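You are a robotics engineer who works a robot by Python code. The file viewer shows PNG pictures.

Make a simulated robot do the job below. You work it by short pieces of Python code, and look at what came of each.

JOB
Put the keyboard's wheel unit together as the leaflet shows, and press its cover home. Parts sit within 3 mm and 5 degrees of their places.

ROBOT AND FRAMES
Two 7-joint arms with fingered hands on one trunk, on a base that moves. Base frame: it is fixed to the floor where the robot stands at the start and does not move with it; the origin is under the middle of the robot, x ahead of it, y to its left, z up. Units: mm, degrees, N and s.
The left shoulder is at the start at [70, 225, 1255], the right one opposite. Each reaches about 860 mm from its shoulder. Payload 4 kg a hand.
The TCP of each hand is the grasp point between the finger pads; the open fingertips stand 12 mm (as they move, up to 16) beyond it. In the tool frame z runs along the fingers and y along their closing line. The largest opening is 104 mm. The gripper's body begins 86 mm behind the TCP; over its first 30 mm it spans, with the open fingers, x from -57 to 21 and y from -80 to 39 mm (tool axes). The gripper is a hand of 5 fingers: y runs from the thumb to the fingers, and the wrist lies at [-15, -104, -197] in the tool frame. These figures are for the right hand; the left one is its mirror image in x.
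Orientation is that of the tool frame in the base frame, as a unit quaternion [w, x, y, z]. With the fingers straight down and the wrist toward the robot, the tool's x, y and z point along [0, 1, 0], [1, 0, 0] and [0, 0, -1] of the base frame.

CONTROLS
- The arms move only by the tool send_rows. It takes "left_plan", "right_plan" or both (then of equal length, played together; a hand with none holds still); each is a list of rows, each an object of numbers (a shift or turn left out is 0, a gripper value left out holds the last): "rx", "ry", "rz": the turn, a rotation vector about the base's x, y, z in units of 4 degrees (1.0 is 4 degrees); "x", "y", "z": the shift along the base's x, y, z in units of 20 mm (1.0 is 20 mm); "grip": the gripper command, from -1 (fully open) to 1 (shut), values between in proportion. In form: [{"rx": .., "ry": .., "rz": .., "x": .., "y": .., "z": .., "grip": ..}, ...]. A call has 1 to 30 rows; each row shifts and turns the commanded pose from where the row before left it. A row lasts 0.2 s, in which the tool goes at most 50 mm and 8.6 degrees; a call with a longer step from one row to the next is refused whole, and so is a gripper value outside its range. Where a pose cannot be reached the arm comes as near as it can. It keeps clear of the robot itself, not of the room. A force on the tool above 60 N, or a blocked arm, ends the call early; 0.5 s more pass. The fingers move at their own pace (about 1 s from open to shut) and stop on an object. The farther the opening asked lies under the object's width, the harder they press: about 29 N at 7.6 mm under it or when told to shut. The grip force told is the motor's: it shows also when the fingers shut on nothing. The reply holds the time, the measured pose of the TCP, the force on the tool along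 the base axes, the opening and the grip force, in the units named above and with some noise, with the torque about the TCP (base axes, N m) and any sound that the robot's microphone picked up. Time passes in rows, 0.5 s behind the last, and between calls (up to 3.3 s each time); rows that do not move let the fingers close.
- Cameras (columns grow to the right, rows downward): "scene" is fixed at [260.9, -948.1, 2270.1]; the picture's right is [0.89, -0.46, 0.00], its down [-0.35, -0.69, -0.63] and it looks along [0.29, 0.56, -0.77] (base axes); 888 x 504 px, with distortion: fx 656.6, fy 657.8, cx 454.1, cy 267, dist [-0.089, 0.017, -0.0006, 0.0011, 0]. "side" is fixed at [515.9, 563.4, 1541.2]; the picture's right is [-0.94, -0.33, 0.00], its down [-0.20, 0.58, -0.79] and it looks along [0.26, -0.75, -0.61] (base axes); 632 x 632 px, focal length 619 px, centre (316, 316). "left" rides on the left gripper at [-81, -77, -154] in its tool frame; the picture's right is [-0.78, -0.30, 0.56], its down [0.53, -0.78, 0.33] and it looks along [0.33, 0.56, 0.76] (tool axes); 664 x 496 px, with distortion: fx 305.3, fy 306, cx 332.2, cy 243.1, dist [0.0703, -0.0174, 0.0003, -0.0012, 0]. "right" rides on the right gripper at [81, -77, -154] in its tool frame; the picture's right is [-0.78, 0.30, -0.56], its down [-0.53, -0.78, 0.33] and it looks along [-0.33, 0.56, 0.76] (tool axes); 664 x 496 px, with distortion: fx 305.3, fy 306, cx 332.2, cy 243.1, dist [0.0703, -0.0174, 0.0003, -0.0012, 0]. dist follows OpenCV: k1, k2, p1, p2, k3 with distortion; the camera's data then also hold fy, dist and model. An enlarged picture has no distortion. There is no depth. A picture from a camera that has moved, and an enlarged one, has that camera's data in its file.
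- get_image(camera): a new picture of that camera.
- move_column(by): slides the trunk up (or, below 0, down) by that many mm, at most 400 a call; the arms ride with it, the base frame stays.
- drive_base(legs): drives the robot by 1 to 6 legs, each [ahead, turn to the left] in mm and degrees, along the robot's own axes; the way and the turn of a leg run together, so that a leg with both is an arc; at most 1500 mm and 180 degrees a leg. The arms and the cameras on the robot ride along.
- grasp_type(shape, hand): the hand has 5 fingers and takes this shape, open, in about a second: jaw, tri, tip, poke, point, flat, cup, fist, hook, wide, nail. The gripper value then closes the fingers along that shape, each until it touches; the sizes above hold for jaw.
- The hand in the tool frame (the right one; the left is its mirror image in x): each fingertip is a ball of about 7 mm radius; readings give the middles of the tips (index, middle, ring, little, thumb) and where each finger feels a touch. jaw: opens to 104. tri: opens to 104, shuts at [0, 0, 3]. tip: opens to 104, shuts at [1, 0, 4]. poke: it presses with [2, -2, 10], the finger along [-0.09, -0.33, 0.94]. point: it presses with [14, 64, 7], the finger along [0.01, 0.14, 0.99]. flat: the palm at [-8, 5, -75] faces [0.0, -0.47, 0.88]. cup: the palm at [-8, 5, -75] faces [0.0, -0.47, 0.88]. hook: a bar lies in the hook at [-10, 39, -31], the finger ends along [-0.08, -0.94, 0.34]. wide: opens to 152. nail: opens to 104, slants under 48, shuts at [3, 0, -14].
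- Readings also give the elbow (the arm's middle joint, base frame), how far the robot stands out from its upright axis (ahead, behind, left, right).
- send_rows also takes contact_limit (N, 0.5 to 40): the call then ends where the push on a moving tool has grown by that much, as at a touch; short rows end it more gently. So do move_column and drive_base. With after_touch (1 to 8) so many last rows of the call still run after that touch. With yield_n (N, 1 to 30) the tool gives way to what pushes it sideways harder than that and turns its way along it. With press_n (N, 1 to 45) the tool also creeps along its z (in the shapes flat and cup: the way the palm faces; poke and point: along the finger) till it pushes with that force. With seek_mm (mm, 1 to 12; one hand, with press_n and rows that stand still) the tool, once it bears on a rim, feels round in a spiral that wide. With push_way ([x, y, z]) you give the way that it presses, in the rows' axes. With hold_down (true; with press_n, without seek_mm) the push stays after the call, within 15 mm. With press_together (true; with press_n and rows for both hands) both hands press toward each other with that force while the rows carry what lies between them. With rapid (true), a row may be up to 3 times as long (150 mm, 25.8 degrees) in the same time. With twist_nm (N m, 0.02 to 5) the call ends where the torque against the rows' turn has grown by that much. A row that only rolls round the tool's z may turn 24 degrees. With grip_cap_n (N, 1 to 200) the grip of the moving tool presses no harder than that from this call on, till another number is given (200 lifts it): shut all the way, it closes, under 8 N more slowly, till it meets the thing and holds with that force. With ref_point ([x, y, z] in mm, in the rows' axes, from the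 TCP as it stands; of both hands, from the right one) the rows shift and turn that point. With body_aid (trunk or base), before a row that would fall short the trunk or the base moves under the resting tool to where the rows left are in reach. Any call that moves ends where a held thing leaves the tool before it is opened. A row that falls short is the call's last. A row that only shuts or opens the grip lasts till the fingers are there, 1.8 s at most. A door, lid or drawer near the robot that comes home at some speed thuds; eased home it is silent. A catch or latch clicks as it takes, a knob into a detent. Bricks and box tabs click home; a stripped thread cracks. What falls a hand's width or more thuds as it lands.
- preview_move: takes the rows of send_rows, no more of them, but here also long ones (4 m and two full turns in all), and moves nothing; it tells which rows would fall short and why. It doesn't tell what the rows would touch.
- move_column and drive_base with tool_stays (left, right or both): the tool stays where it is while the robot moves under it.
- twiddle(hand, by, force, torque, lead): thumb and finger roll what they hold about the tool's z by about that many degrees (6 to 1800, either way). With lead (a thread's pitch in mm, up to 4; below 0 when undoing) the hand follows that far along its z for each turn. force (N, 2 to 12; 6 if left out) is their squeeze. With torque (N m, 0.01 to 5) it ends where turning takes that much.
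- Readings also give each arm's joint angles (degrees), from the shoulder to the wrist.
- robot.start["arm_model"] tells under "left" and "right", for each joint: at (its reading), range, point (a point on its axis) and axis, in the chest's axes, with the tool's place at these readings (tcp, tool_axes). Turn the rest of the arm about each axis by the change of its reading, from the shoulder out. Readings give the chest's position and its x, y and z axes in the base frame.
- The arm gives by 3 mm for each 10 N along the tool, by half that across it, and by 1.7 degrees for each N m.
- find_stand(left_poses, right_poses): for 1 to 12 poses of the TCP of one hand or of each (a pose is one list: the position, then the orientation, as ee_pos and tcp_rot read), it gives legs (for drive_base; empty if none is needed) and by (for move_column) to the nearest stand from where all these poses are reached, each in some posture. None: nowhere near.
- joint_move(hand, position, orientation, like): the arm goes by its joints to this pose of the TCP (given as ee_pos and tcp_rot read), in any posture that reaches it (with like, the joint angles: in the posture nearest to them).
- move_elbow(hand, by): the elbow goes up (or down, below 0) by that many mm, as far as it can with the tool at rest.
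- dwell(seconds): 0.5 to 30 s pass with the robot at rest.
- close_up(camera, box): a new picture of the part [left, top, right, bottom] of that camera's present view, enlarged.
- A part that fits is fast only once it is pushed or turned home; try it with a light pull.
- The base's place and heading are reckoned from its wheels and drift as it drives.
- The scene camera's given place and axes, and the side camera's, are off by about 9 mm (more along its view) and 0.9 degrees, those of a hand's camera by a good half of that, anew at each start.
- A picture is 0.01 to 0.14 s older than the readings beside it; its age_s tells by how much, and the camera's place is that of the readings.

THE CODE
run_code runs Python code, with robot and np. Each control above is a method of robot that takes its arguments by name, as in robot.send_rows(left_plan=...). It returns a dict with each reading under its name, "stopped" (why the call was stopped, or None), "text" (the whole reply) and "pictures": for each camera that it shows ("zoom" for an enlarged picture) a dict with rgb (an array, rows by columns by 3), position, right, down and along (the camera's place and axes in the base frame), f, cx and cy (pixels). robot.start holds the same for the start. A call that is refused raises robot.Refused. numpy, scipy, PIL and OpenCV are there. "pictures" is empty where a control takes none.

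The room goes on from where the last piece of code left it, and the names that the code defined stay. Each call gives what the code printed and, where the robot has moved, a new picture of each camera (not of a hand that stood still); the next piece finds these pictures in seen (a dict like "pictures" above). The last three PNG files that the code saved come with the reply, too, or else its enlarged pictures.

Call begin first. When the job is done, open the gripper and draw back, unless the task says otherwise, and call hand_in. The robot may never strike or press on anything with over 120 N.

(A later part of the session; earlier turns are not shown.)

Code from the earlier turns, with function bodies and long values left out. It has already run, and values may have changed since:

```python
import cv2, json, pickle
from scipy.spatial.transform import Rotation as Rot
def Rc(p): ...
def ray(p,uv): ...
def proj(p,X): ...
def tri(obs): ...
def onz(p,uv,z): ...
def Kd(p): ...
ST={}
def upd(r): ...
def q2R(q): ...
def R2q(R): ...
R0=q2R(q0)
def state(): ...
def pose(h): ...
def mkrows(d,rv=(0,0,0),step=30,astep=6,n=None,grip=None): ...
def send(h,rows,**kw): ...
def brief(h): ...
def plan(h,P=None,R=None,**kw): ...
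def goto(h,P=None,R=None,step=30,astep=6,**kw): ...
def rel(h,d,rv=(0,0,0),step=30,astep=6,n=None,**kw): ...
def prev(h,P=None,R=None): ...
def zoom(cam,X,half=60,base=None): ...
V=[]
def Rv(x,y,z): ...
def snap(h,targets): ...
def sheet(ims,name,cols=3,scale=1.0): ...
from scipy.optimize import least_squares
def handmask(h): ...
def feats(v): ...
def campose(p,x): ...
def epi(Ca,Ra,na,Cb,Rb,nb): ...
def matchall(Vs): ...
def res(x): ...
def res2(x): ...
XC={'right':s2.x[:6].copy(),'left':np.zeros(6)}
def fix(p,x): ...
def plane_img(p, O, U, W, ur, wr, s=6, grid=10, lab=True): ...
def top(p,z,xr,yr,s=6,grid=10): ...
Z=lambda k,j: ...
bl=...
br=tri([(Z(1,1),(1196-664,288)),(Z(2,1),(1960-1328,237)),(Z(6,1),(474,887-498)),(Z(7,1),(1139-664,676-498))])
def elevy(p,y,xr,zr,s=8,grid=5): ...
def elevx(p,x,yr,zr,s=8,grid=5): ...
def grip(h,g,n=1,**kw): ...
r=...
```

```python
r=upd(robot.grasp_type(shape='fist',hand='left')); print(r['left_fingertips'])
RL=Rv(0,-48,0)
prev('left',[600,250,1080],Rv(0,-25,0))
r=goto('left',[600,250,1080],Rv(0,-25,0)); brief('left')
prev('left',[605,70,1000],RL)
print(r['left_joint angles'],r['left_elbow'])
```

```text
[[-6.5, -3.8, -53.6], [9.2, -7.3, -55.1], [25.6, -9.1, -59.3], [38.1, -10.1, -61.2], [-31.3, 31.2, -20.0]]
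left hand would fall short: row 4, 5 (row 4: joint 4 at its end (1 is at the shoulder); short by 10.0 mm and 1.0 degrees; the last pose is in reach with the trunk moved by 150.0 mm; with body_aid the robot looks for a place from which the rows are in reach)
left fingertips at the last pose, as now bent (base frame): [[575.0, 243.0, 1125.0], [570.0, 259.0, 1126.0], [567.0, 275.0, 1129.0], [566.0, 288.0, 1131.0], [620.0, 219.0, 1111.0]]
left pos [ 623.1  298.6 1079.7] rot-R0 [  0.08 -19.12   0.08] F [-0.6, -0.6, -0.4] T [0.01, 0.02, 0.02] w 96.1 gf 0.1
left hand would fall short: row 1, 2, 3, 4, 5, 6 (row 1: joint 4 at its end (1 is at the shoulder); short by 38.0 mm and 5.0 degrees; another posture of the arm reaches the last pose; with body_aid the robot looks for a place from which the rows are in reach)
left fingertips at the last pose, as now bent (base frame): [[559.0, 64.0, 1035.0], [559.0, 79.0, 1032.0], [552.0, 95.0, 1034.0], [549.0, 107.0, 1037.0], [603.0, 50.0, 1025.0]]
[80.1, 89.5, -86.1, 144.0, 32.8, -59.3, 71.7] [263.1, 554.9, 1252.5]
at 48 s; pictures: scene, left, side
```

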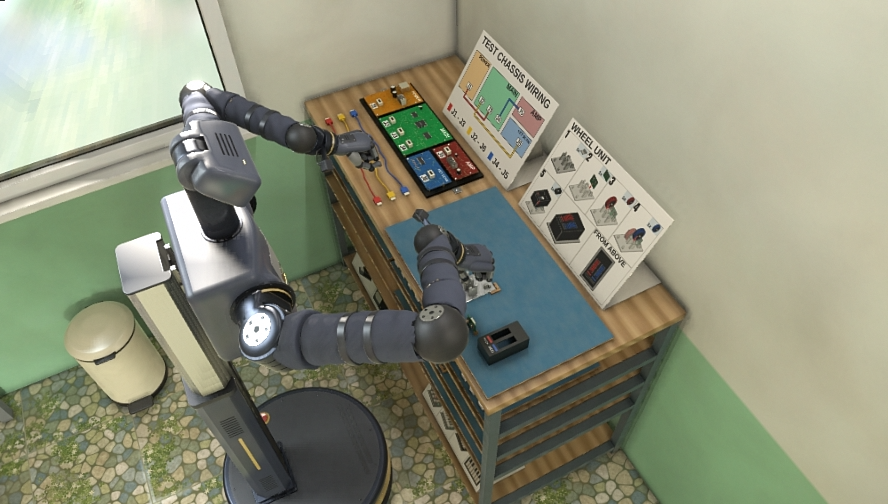

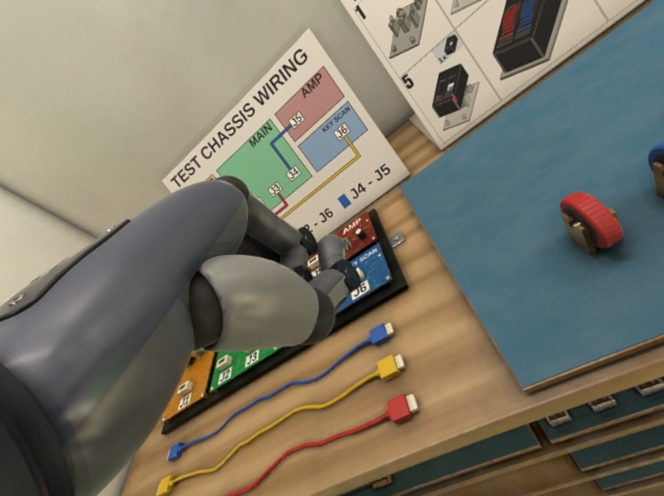

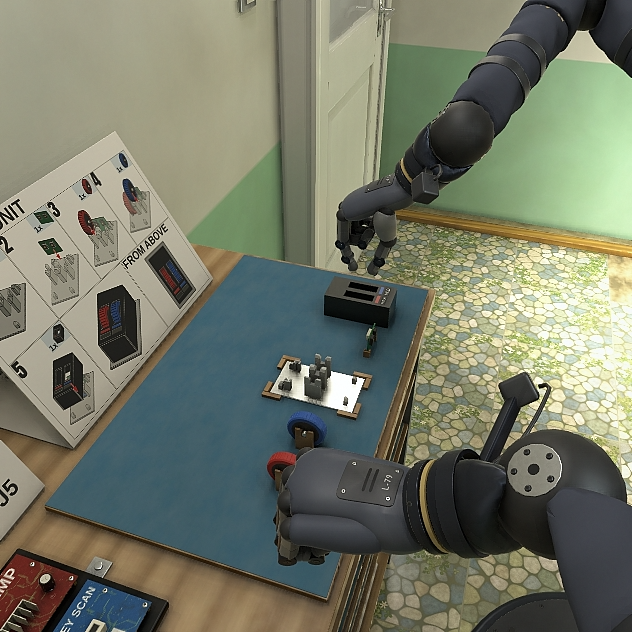

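```python
def path_rows(h,wps,step=40,astep=7):
    p,R=pose(h); rows=[]
    for P,Rn in wps:
        P=np.array(P,float); Rn=R if Rn is None else Rn
        rows+=mkrows(P-p,np.degrees((Rn*R.inv()).as_rotvec()),step,astep); p,R=P,Rn
    return rows
def go(h,wps,step=40,astep=7,dry=False,**kw):
    rows=path_rows(h,wps,step,astep)
    pr=robot.preview_move(**{h+'_plan':path_rows(h,wps,max(step,30),max(astep,6))[:30]})['text']
    if not pr.startswith('every row') or dry:
        print(pr.split('\n')[0]); return None
    return send(h,rows,**kw)
for wps in ([([690,200,1070],Rv(0,-20,0)),([660,80,1030],Rv(0,-35,0)),([610,70,1000],RL)],
            [([690,200,1070],Rv(0,-20,0)),([660,80,1030],Rv(0,-35,0)),([615,70,1000],Rv(0,-40,0))],
            [([690,200,1070],Rv(0,-20,0)),([660,80,1030],Rv(0,-35,0)),([625,70,1000],Rv(0,-45,0))]):
    go('left',wps,dry=True)
```

```text
every row is in reach
every row is in reach
every row is in reach
at 48 s; pictures: scene, side
```

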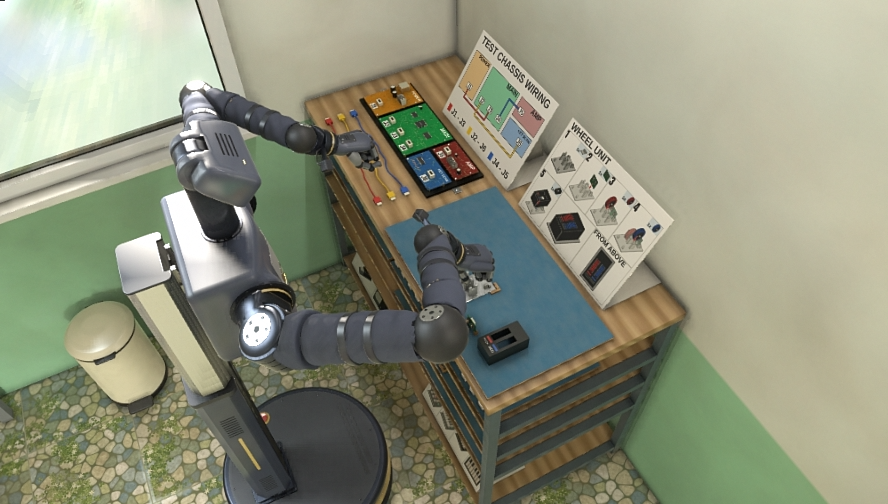

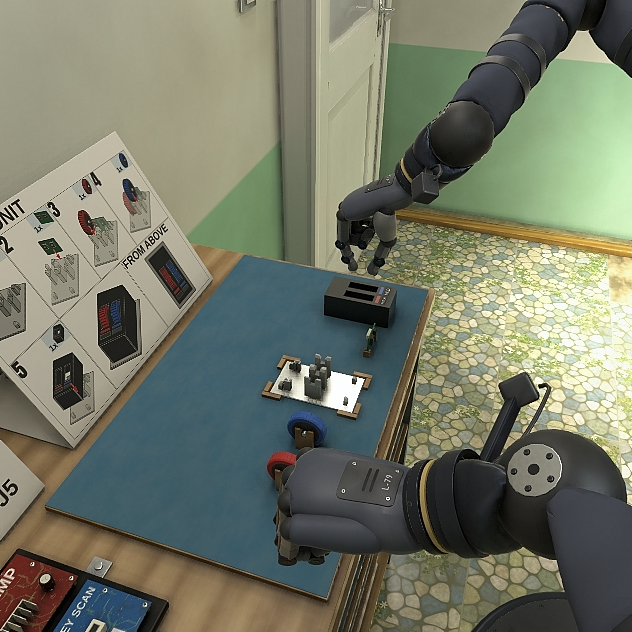

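```python
r=go('left',[([690,200,1070],Rv(0,-20,0)),([660,80,1030],Rv(0,-35,0)),([610,70,1000],RL)],step=30)
brief('left'); print(r['left_joint angles'],r['left_elbow'])
state()
zl=zoom('left',[735,-47,910],56)
zl2=zoom('left',[685,-159,910],56)
```

```text
left pos [609.2  68.7 999.7] rot-R0 [ -0.25 -47.62  -0.17] F [0.3, 0.0, 0.0] T [-0.01, 0.02, 0.0] w 96.1 gf 0.0
[57.3, 31.4, -109.9, 134.2, -38.7, -108.9, 96.5] [483.4, 379.8, 1093.2]
at 51 s; pictures: scene, left, side, 151_zoom.png, 153_zoom.png
```

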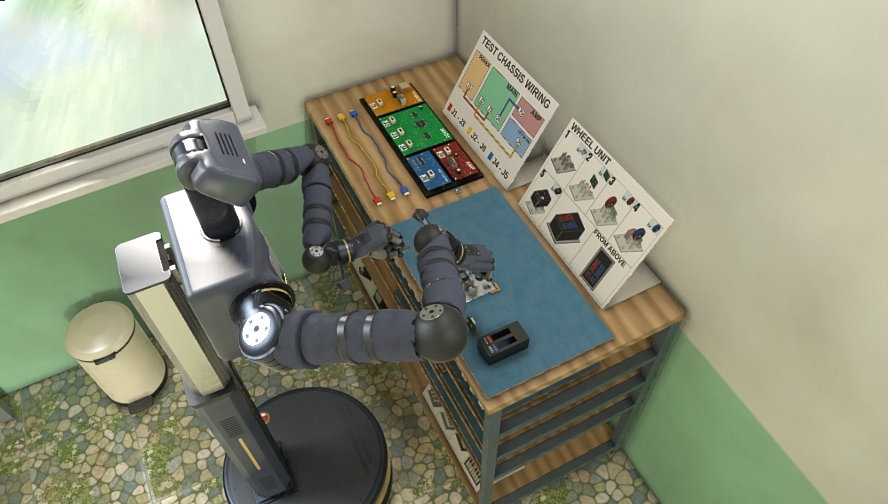

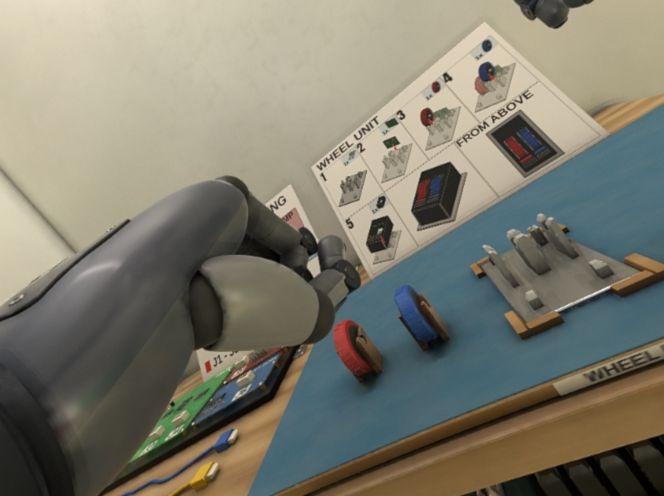

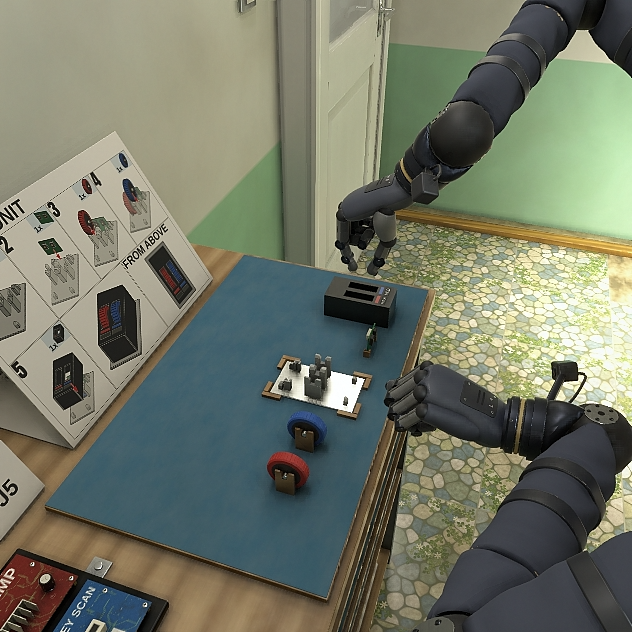

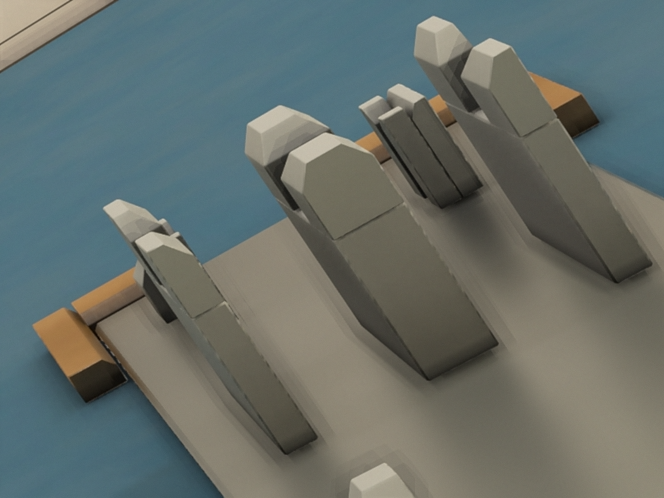

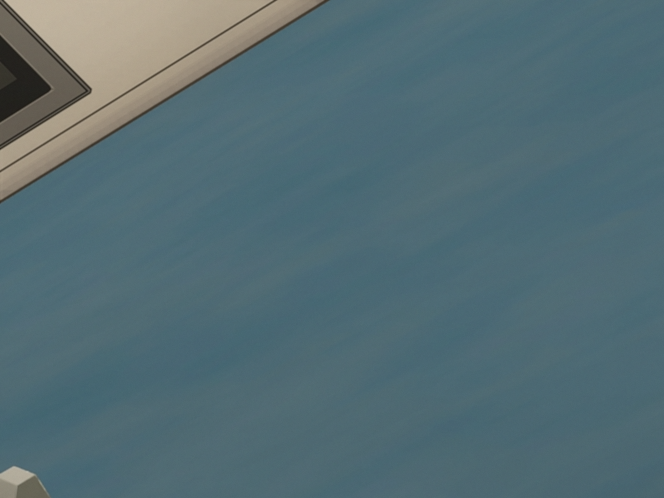

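```python
YAW=1.1; PC=np.array([733.0,-46.6,894.0]); RP=Rot.from_euler('z',YAW,degrees=True)
def W(u): return RP.apply(np.array(u,float))+PC
def toP(X): return RP.inv().apply(np.array(X,float)-PC)
def box(u0,u1,v0,v1,w0,w1):
    c=lambda i,j,k:np.array([(u0,u1)[i],(v0,v1)[j],(w0,w1)[k]],float)
    E=[]
    for a in (0,1):
        for b in (0,1):
            E+=[(c(0,a,b),c(1,a,b)),(c(a,0,b),c(a,1,b)),(c(a,b,0),c(a,b,1))]
    return E
def rect(u0,u1,v0,v1,w): return [(np.array(a,float),np.array(b,float)) for a,b in [((u0,v0,w),(u1,v0,w)),((u1,v0,w),(u1,v1,w)),((u1,v1,w),(u0,v1,w)),((u0,v1,w),(u0,v0,w))]]
PL=rect(-62,62,-35.5,35.5,0)
for v0,v1 in ((21.2,26.1),(-5,5),(-26.1,-21.2)): PL+=box(-12,12,v0,v1,0,25.5)
for sg in (1,-1): PL+=box(35,45,sg*17.3,sg*24.1,0,18)
def draw(p,E,f=None,col=(255,0,255),im=None,up=1):
    if im is None:
        im=p['rgb'].copy()
        if up!=1: im=cv2.resize(im,None,fx=up,fy=up,interpolation=cv2.INTER_CUBIC)
    for a,b in E:
        X=np.array([a,b]); X=X if f is None else f(X)
        q=(proj(p,X)+0.5)*up-0.5
        if np.abs(q).max()<1e4: cv2.line(im,tuple((q[0]*16).astype(int)),tuple((q[1]*16).astype(int)),col,1,cv2.LINE_AA,4)
    return im
zs=zoom('side',[733,-47,915],60); zl=zoom('left',[715,-47,905],85)
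sheet([draw(Z(6,0),PL,W),draw(Z(9,0),PL,W),draw(Z(1,0),PL,W),draw(Z(11,0),PL,W)],'a.png',2)
sheet([cv2.resize(zs['rgb'],None,fx=2,fy=2,interpolation=cv2.INTER_CUBIC)],'b.png',1)
sheet([cv2.resize(zl['rgb'],None,fx=2,fy=2,interpolation=cv2.INTER_CUBIC)],'c.png',1)
```

```text
at 51 s; pictures: a.png, b.png, c.png
```

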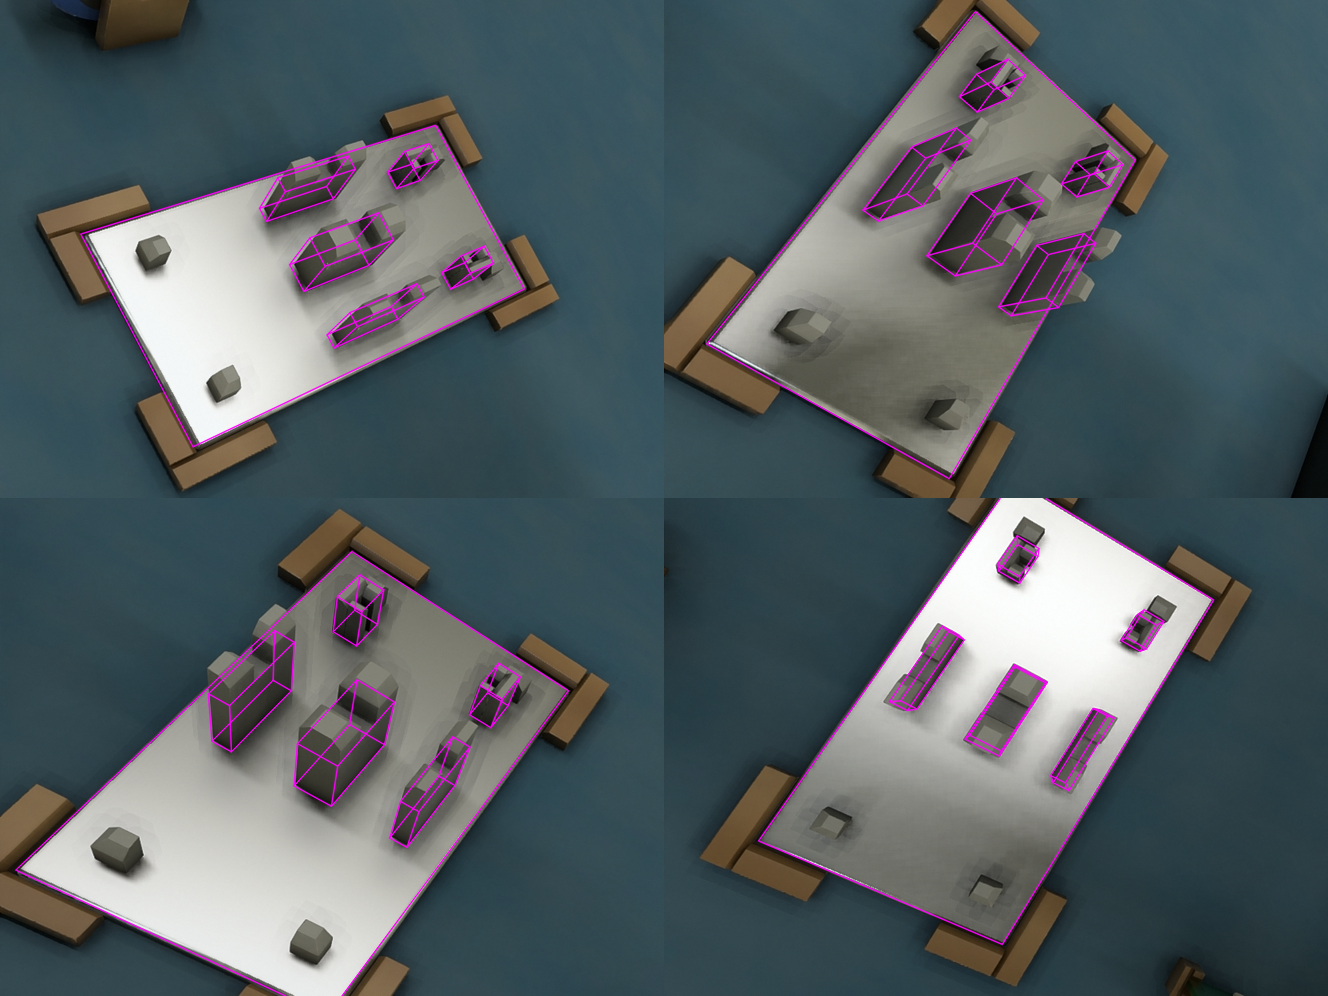

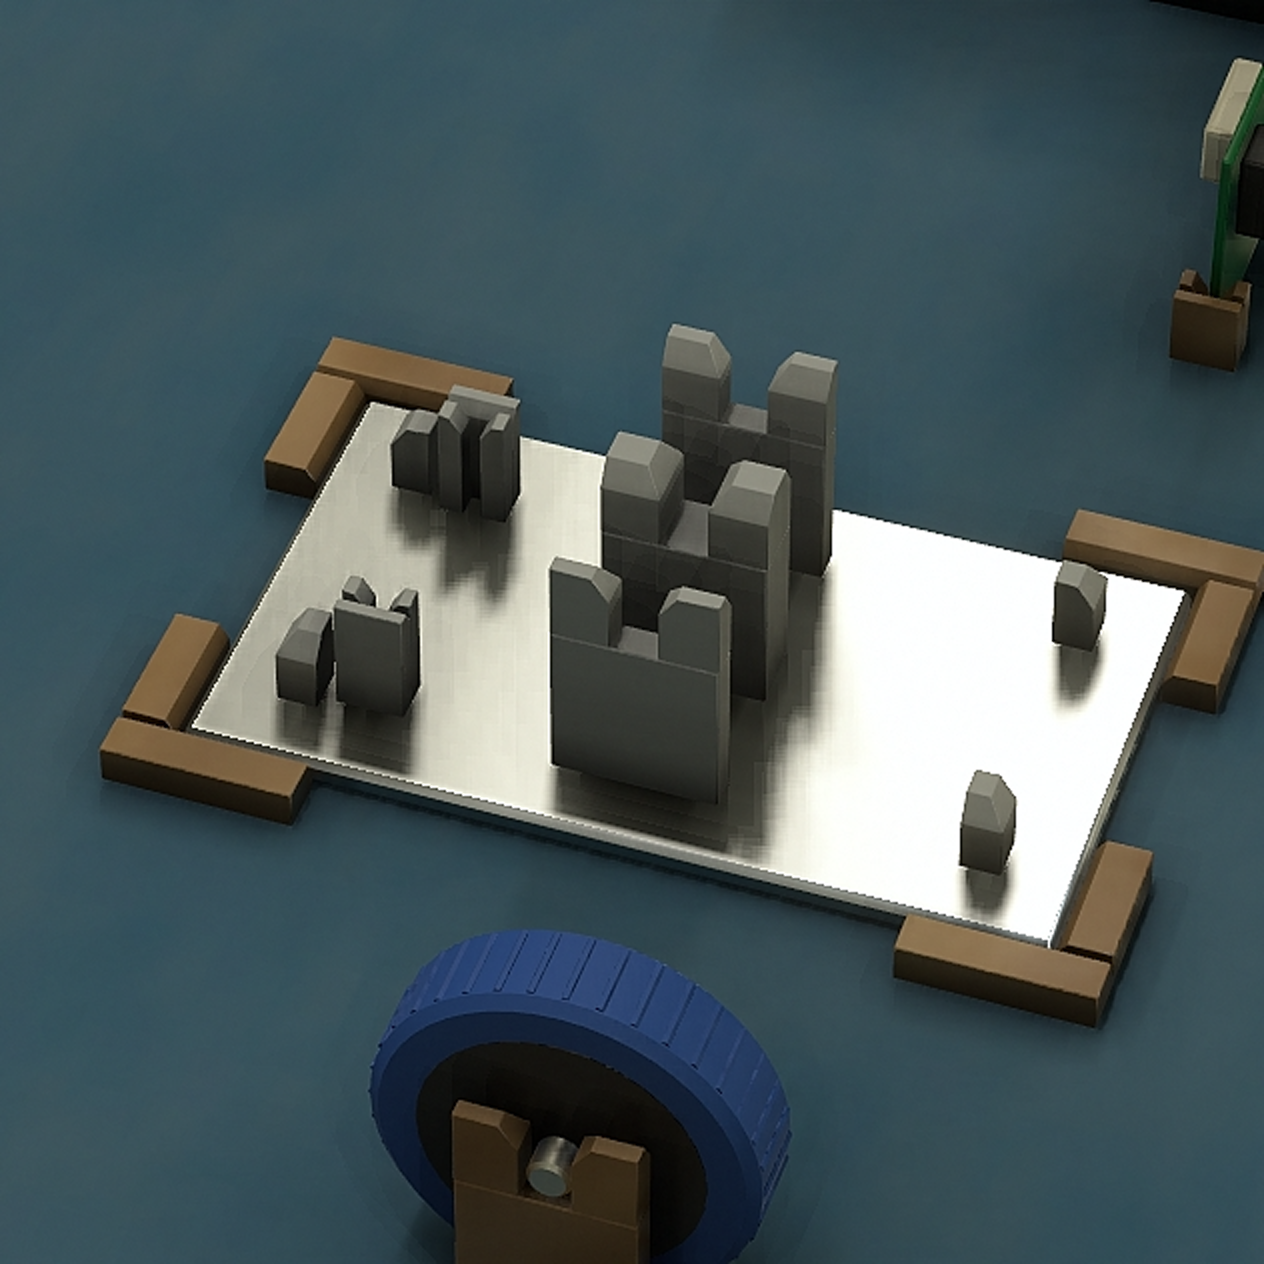

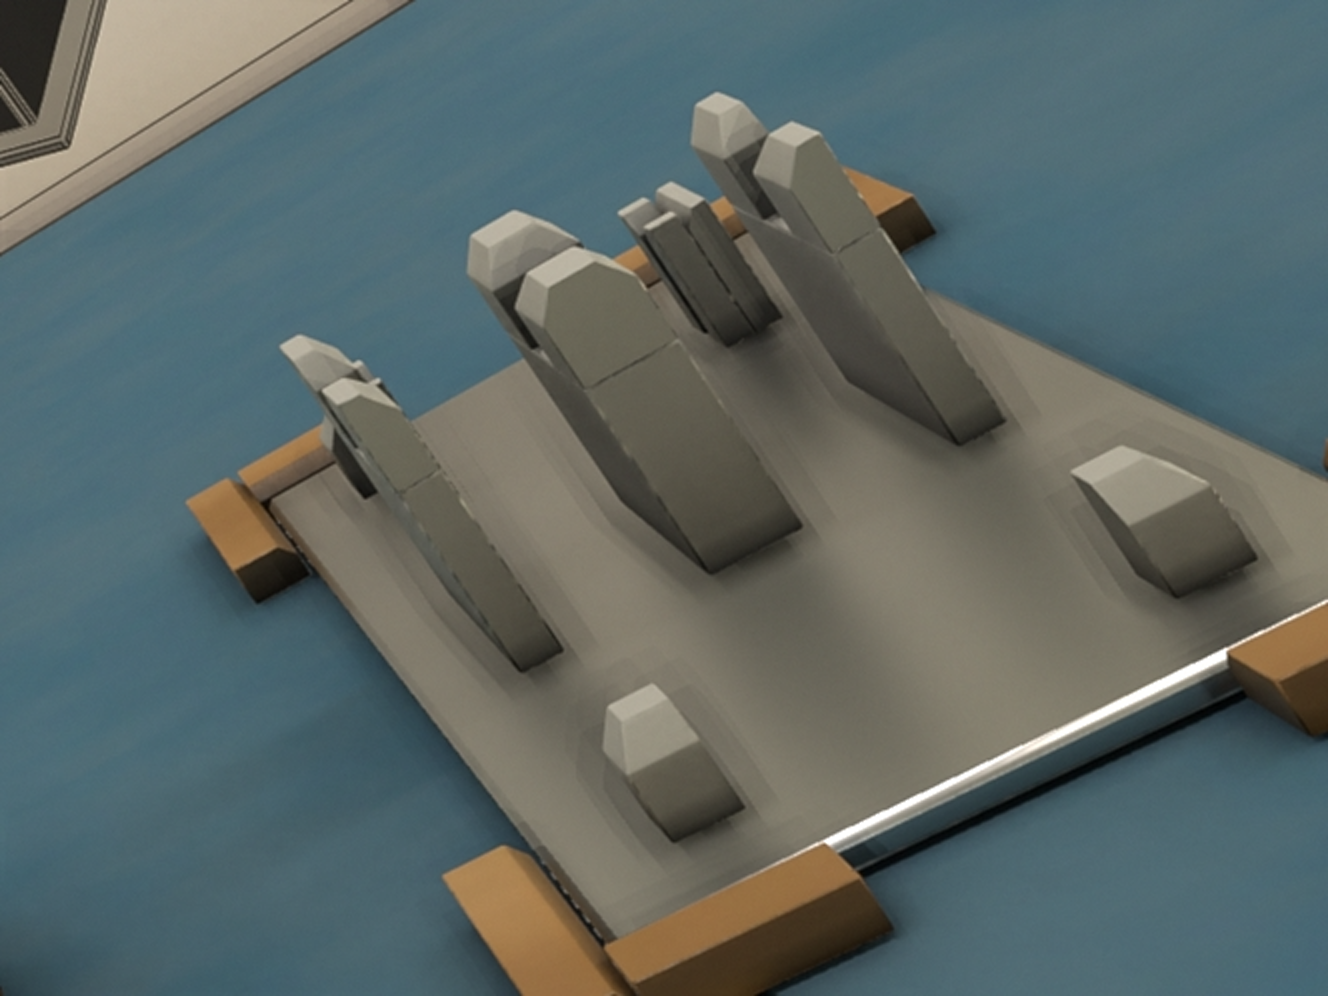

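```python
def pnp(p,pts,up=2,sig=(0.9,9),f=W):
    X=f(np.array([a for a,b in pts],float)); uv=(np.array([b for a,b in pts],float)+0.5)/up-0.5
    def rs(x): return np.r_[(proj(fix(p,x),X)-uv).ravel(),x[:3]/sig[0],x[3:]/sig[1]]
    s=least_squares(rs,np.zeros(6),loss='soft_l1'); print('x',s.x,'res',np.round(s.fun[:-6].reshape(-1,2),1).tolist()); return s.x
ps=[((62,35.2,0),(192,726)),((62,-35.2,0),(370,403)),((-62,-35.2,0),(1185,592)),((-62,35.2,0),(1049,942)),
((12,26.1,0),(552,765)),((-12,26.1,0),(718,803)),((12,26.1,25.5),(552,635)),((-12,26.1,25.5),(718,673)),
((12,5,25.5),(602,534)),((-12,5,25.5),(767,569)),((-12,5,0),(766,700)),((12,-21.2,25.5),(662,412)),((-12,-21.2,25.5),(825,448)),((-12,-21.2,0),(823,576)),
((45,24.1,0),(337,699)),((35,24.1,0),(405,715)),((45,24.1,18),(334,605)),((35,24.1,18),(403,620))]
XC['side']=pnp(zs,ps)
pl=[((-12,26.1,0),(524,671)),((-12,21.2,0),(563,651)),((-12,26.1,25.5),(401,490)),((-12,21.2,25.5),(441,470)),((-12,5,0),(712,573)),((-12,-5,0),(802,527)),((-12,5,25.5),(587,388)),((-12,-5,25.5),(677,341)),
((-12,-21.2,0),(959,445)),((-12,-26.1,0),(1005,421)),((-12,-21.2,25.5),(833,252)),((-12,-26.1,25.5),(880,229)),((35,-17.3,0),(729,347)),((35,-24.1,0),(782,317)),((62,35.2,0),(274,503))]
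XC['left']=pnp(zl,pl,sig=(0.5,5))
Zs=fix(zs,XC['side']);Zl=fix(zl,XC['left'])
def Pelevv(p,v,ur,wr,s=8,grid=5): return plane_img(p,W([0,v,0]),RP.apply([1,0,0]),[0,0,1],(ur[1],ur[0]),(wr[1],wr[0]),s,grid)
def Pelevu(p,u,vr,wr,s=8,grid=5): return plane_img(p,W([u,0,0]),RP.apply([0,1,0]),[0,0,1],(vr[1],vr[0]),(wr[1],wr[0]),s,grid)
def Ptop(p,w,ur,vr,s=8,grid=5): return plane_img(p,W([0,0,w]),RP.apply([0,1,0]),RP.apply([1,0,0]),(vr[1],vr[0]),(ur[1],ur[0]),s,grid)
sheet([Pelevv(Zs,26.1,(-60,60),(-5,45),12),Pelevv(Zs,-17.3,(-60,60),(-5,45),12)],'a.png',1)
sheet([Pelevu(Zl,-12,(-35,35),(-5,45),12),Pelevu(Zl,35,(-35,35),(-5,45),12),Pelevu(Zl,-52,(-35,35),(-5,45),12)],'b.png',2)
```

```text
x [ -0.62  -0.25  -0.52  -4.41   1.84 -10.99] res [[0.9, -0.3], [1.1, -0.7], [-0.1, 0.0], [-0.2, -1.8], [0.7, -0.3], [-0.1, 1.0], [0.1, -1.2], [0.7, 0.0], [0.4, -1.5], [0.2, 0.5], [-0.5, 0.7], [0.7, -1.2], [-0.0, -0.5], [-0.7, 0.9], [-0.4, 0.3], [-1.0, 0.6], [-0.7, 1.2], [-1.4, 1.9]]
x [ 0.38 -0.26  0.01 -1.42  2.85  2.07] res [[0.1, 0.6], [2.0, -0.4], [-0.6, 0.1], [0.6, -1.6], [-0.0, 1.1], [1.1, 0.3], [-0.5, -0.1], [0.3, -1.8], [-0.3, 1.5], [0.6, 1.1], [-1.0, 0.6], [-0.8, -1.0], [-1.1, -0.1], [-0.2, 0.0], [0.5, -3.5]]
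at 51 s; pictures: a.png, b.png
```

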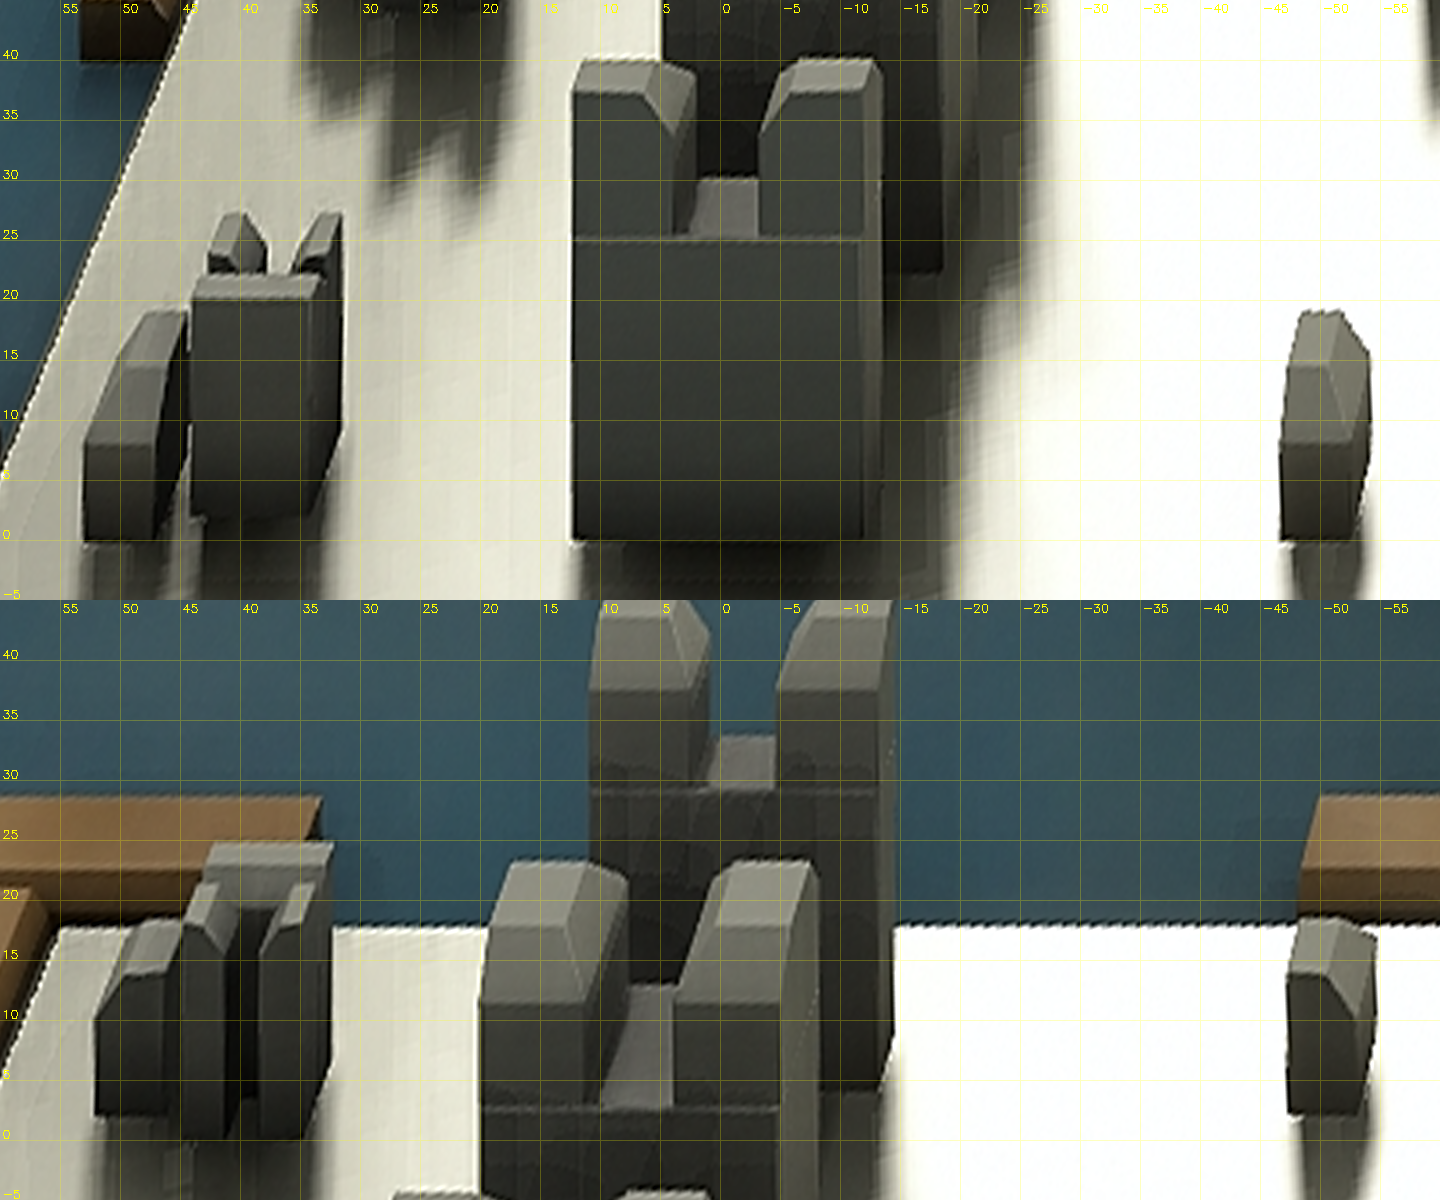

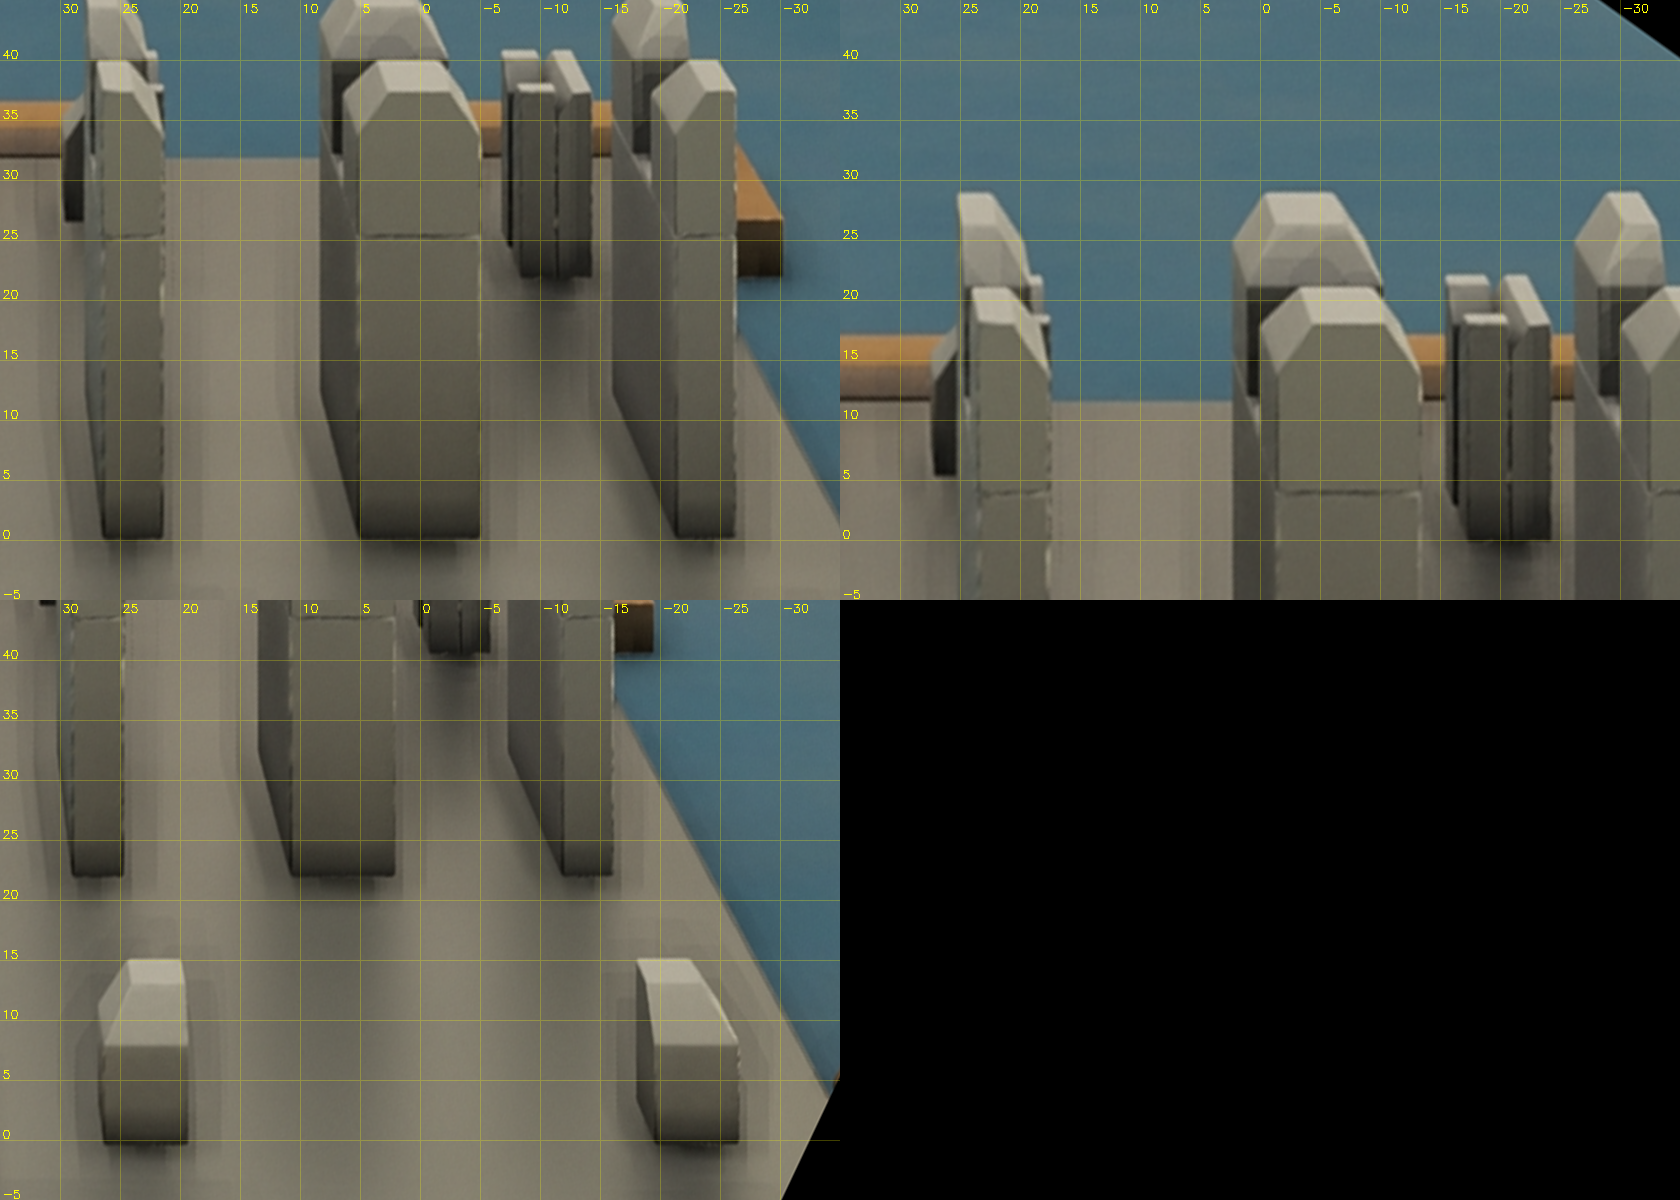

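```python
RW=Rv(0,0,YAW)
def settle(h,P,R,it=2,tol=0.35):
    for i in range(it):
        state(); p,Rn=pose(h)
        e=np.array(P)-p; a=np.degrees((R*Rn.inv()).as_rotvec())
        if np.linalg.norm(e)<tol and np.linalg.norm(a)<0.2: break
        send(h,mkrows(e,a,step=5,astep=1)+[dict(x=0.0)])
    state()
def tips(h='right'):
    p,R=pose(h); return p+R.apply(np.array(ST[h+'_fingertips'],float))
def circ(im,p,X,r,col=(0,255,255),up=1):
    u=(proj(p,X)[0]+0.5)*up-0.5; d=X-p['position']; dist=np.linalg.norm(d); d=d/dist
    a=np.cross(d,[0,0,1]);a/=np.linalg.norm(a);b=np.cross(d,a)
    t=np.linspace(0,2*np.pi,40)[:,None]; q=(proj(p,X+r*(np.cos(t)*a+np.sin(t)*b))+0.5)*up-0.5
    cv2.polylines(im,[(q*16).astype(np.int32)],True,col,1,cv2.LINE_AA,4); return im
def cz(cam,X,half):
    base=robot.get_image(camera=cam)['pictures'][cam]
    return fix(zoom(cam,X,half,fix(base,XC[cam])),XC[cam])
grip('right',0.4)
go('right',[([685.2,-158.7,1000],RW),([685.2,-158.7,955],RW)],step=20)
settle('right',[685.2,-158.7,955],RW); brief('right'); print(ST['right_fingertips'],ST['right_joint angles'])
BO=box(-0.8,0.8,-20.2,20.2,-35,0); BC=np.array([685.15,-158.7,926.7])
fb=lambda X:RP.apply(X)+BC
a=cz('side',[685,-159,935],53); b=cz('right',[685,-159,935],75)
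ims=[]
for p in (a,b):
    im=draw(p,BO,fb,up=1.5)
    for t in tips()[[0,4]]: circ(im,p,t,7,up=1.5)
    ims.append(im)
sheet(ims,'a.png',2)
```

```text
right pos [ 686.5 -157.4  956.8] rot-R0 [0.   0.   0.97] F [0.2, 0.5, -0.4] T [0.03, 0.0, -0.01] w 29.6 gf 0.1
[[-0.6, 22.5, 3.7], [-8.7, -4.1, -46.7], [-24.4, -7.5, -55.3], [-36.0, -8.1, -62.2], [-0.3, -22.5, 2.6]] [102.7, 42.1, -125.2, 119.4, -137.4, 59.1, -83.8]
at 56 s; pictures: scene, right, side, a.png
```

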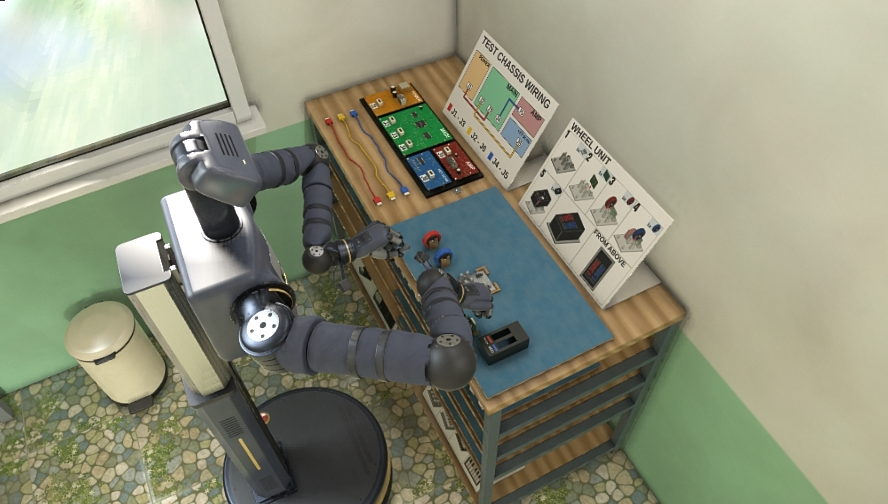

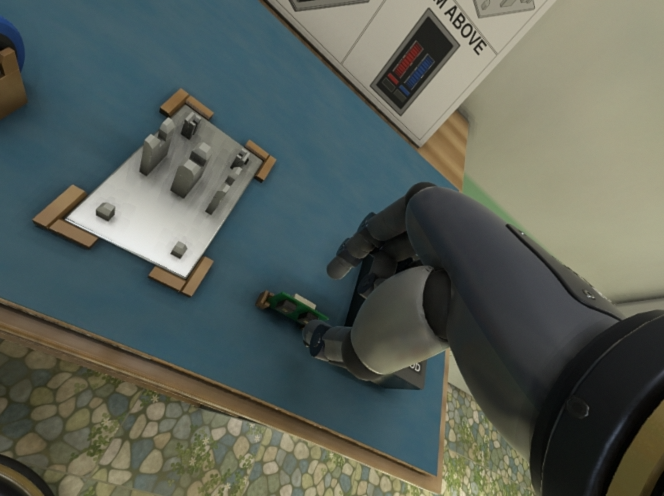

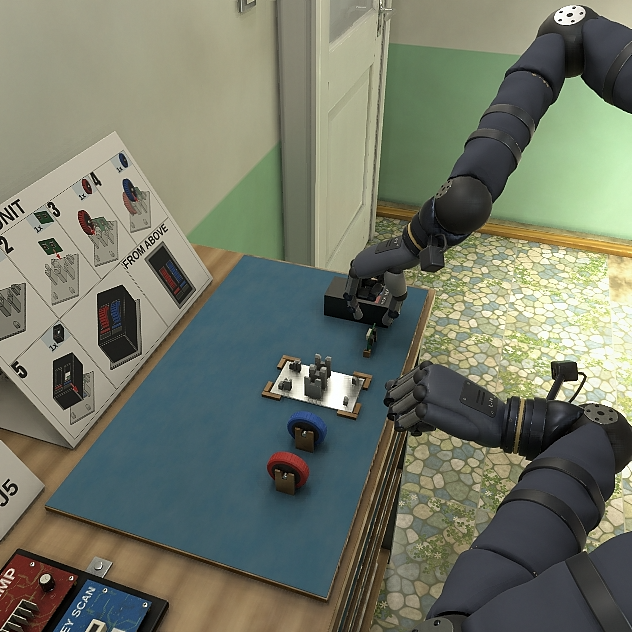

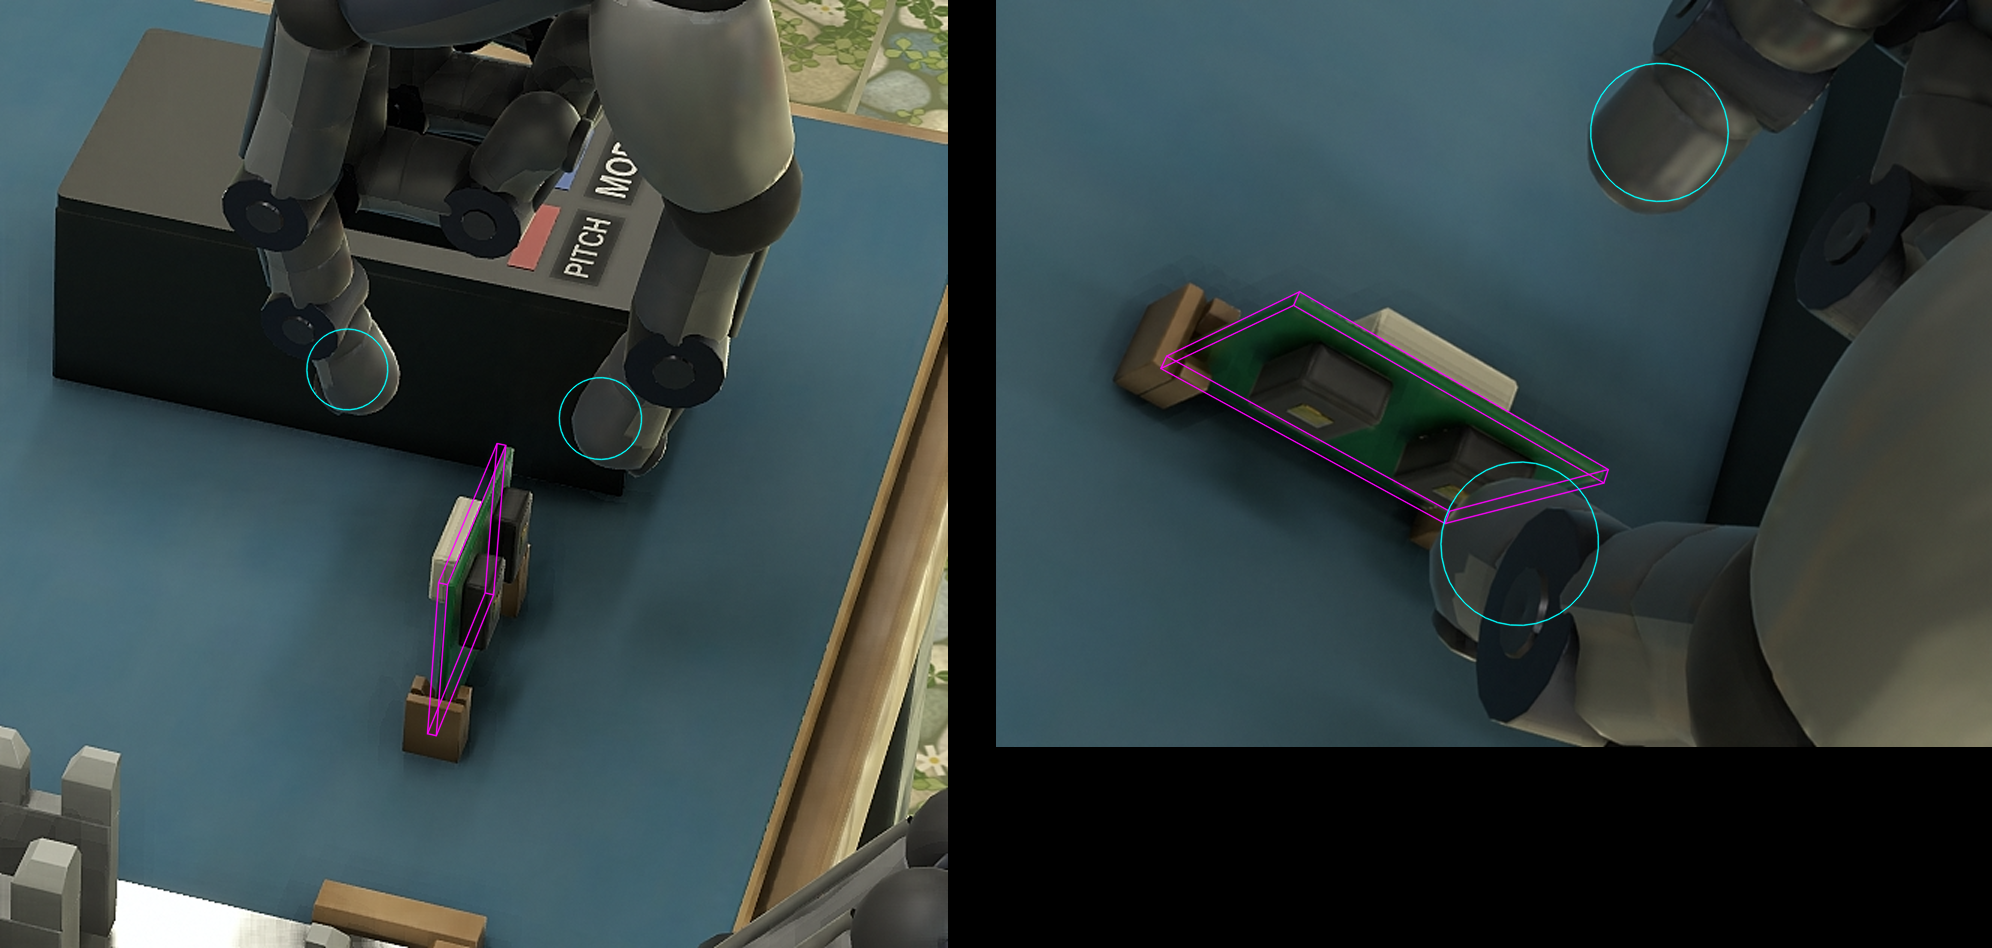

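```python
def log(h='right'):
    p,R=pose(h); return np.r_[p,np.degrees((R*R0.inv()).as_rotvec())]
state(); a0=log(); print(a0, ST['chest position'])
for d in [(0,0,0),(-0.5,0,0),(-0.5,0,0),(-0.5,0,0),(0,-0.5,0),(0,-0.5,0),(0,-0.5,0),(0,0,-1),(0,0,-1),(0,0,-1),(0.5,0,0),(0.5,0,0),(0,0.5,0),(0,0.5,0)]:
    r=rel('right',d); a1=log(); state(); a2=log(); print(d,a1-a0,a2-a0,ST['chest position']); a0=a2
print(a0)
```

```text
[ 686.4  -157.5   956.8     0.08   -0.08    0.97] [171.6, -0.3, 1253.4]
(0, 0, 0) [ 0.  -0.1  0.   0.   0.   0. ] [ 0.  -0.1  0.   0.   0.   0. ] [171.6, -0.3, 1253.4]
(-0.5, 0, 0) [0.1 0.  0.  0.  0.  0. ] [0.  0.1 0.  0.  0.  0. ] [171.6, -0.3, 1253.4]
(-0.5, 0, 0) [-2.  -2.1 -0.7  0.   0.   0. ] [-2.   -2.   -0.7  -0.16  0.16  0.16] [171.6, -0.3, 1253.4]
(-0.5, 0, 0) [-0.9  1.5  0.2  0.   0.   0. ] [-0.9   1.4   0.1  -0.    0.   -0.16] [171.6, -0.3, 1253.4]
(0, -0.5, 0) [ 2.7 -0.9  1.7  0.   0.   0. ] [ 2.3 -0.7  1.2  0.   0.   0. ] [171.6, -0.3, 1253.4]
(0, -0.5, 0) [-1.5  0.8 -0.9  0.   0.   0. ] [-1.5  0.9 -0.9  0.   0.   0. ] [171.6, -0.3, 1253.4]
(0, -0.5, 0) [ 0.5  -2.2  -1.3   0.08 -0.08  0.  ] [ 0.5  -2.2  -1.3   0.08 -0.08  0.  ] [171.6, -0.3, 1253.4]
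(0, 0, -1) [-0.2  0.7 -0.9  0.   0.   0. ] [-0.1   0.8  -0.5   0.    0.    0.16] [171.6, -0.3, 1253.4]
(0, 0, -1) [-0.3  -0.6  -0.9  -0.08  0.08 -0.16] [-0.3  -0.6  -0.9  -0.08  0.08 -0.16] [171.5, -0.3, 1253.4]
(0, 0, -1) [-0.2   0.9  -0.6   0.   -0.16  0.16] [-0.3   1.   -0.6   0.   -0.16  0.16] [171.6, -0.3, 1253.4]
(0.5, 0, 0) [0.1 0.  0.  0.  0.  0. ] [0.1 0.  0.  0.  0.  0. ] [171.6, -0.3, 1253.4]
(0.5, 0, 0) [ 0.   -0.1   0.   -0.    0.16 -0.16] [ 0.   -0.1   0.   -0.    0.16 -0.16] [171.6, -0.3, 1253.4]
(0, 0.5, 0) [0. 0. 0. 0. 0. 0.] [0. 0. 0. 0. 0. 0.] [171.6, -0.3, 1253.4]
(0, 0.5, 0) [1.  0.9 0.5 0.  0.  0. ] [1.1 0.9 0.6 0.  0.  0. ] [171.6, -0.3, 1253.4]
[ 685.3  -158.1   953.8    -0.08    0.08    0.97]
at 70 s; pictures: scene, side
```

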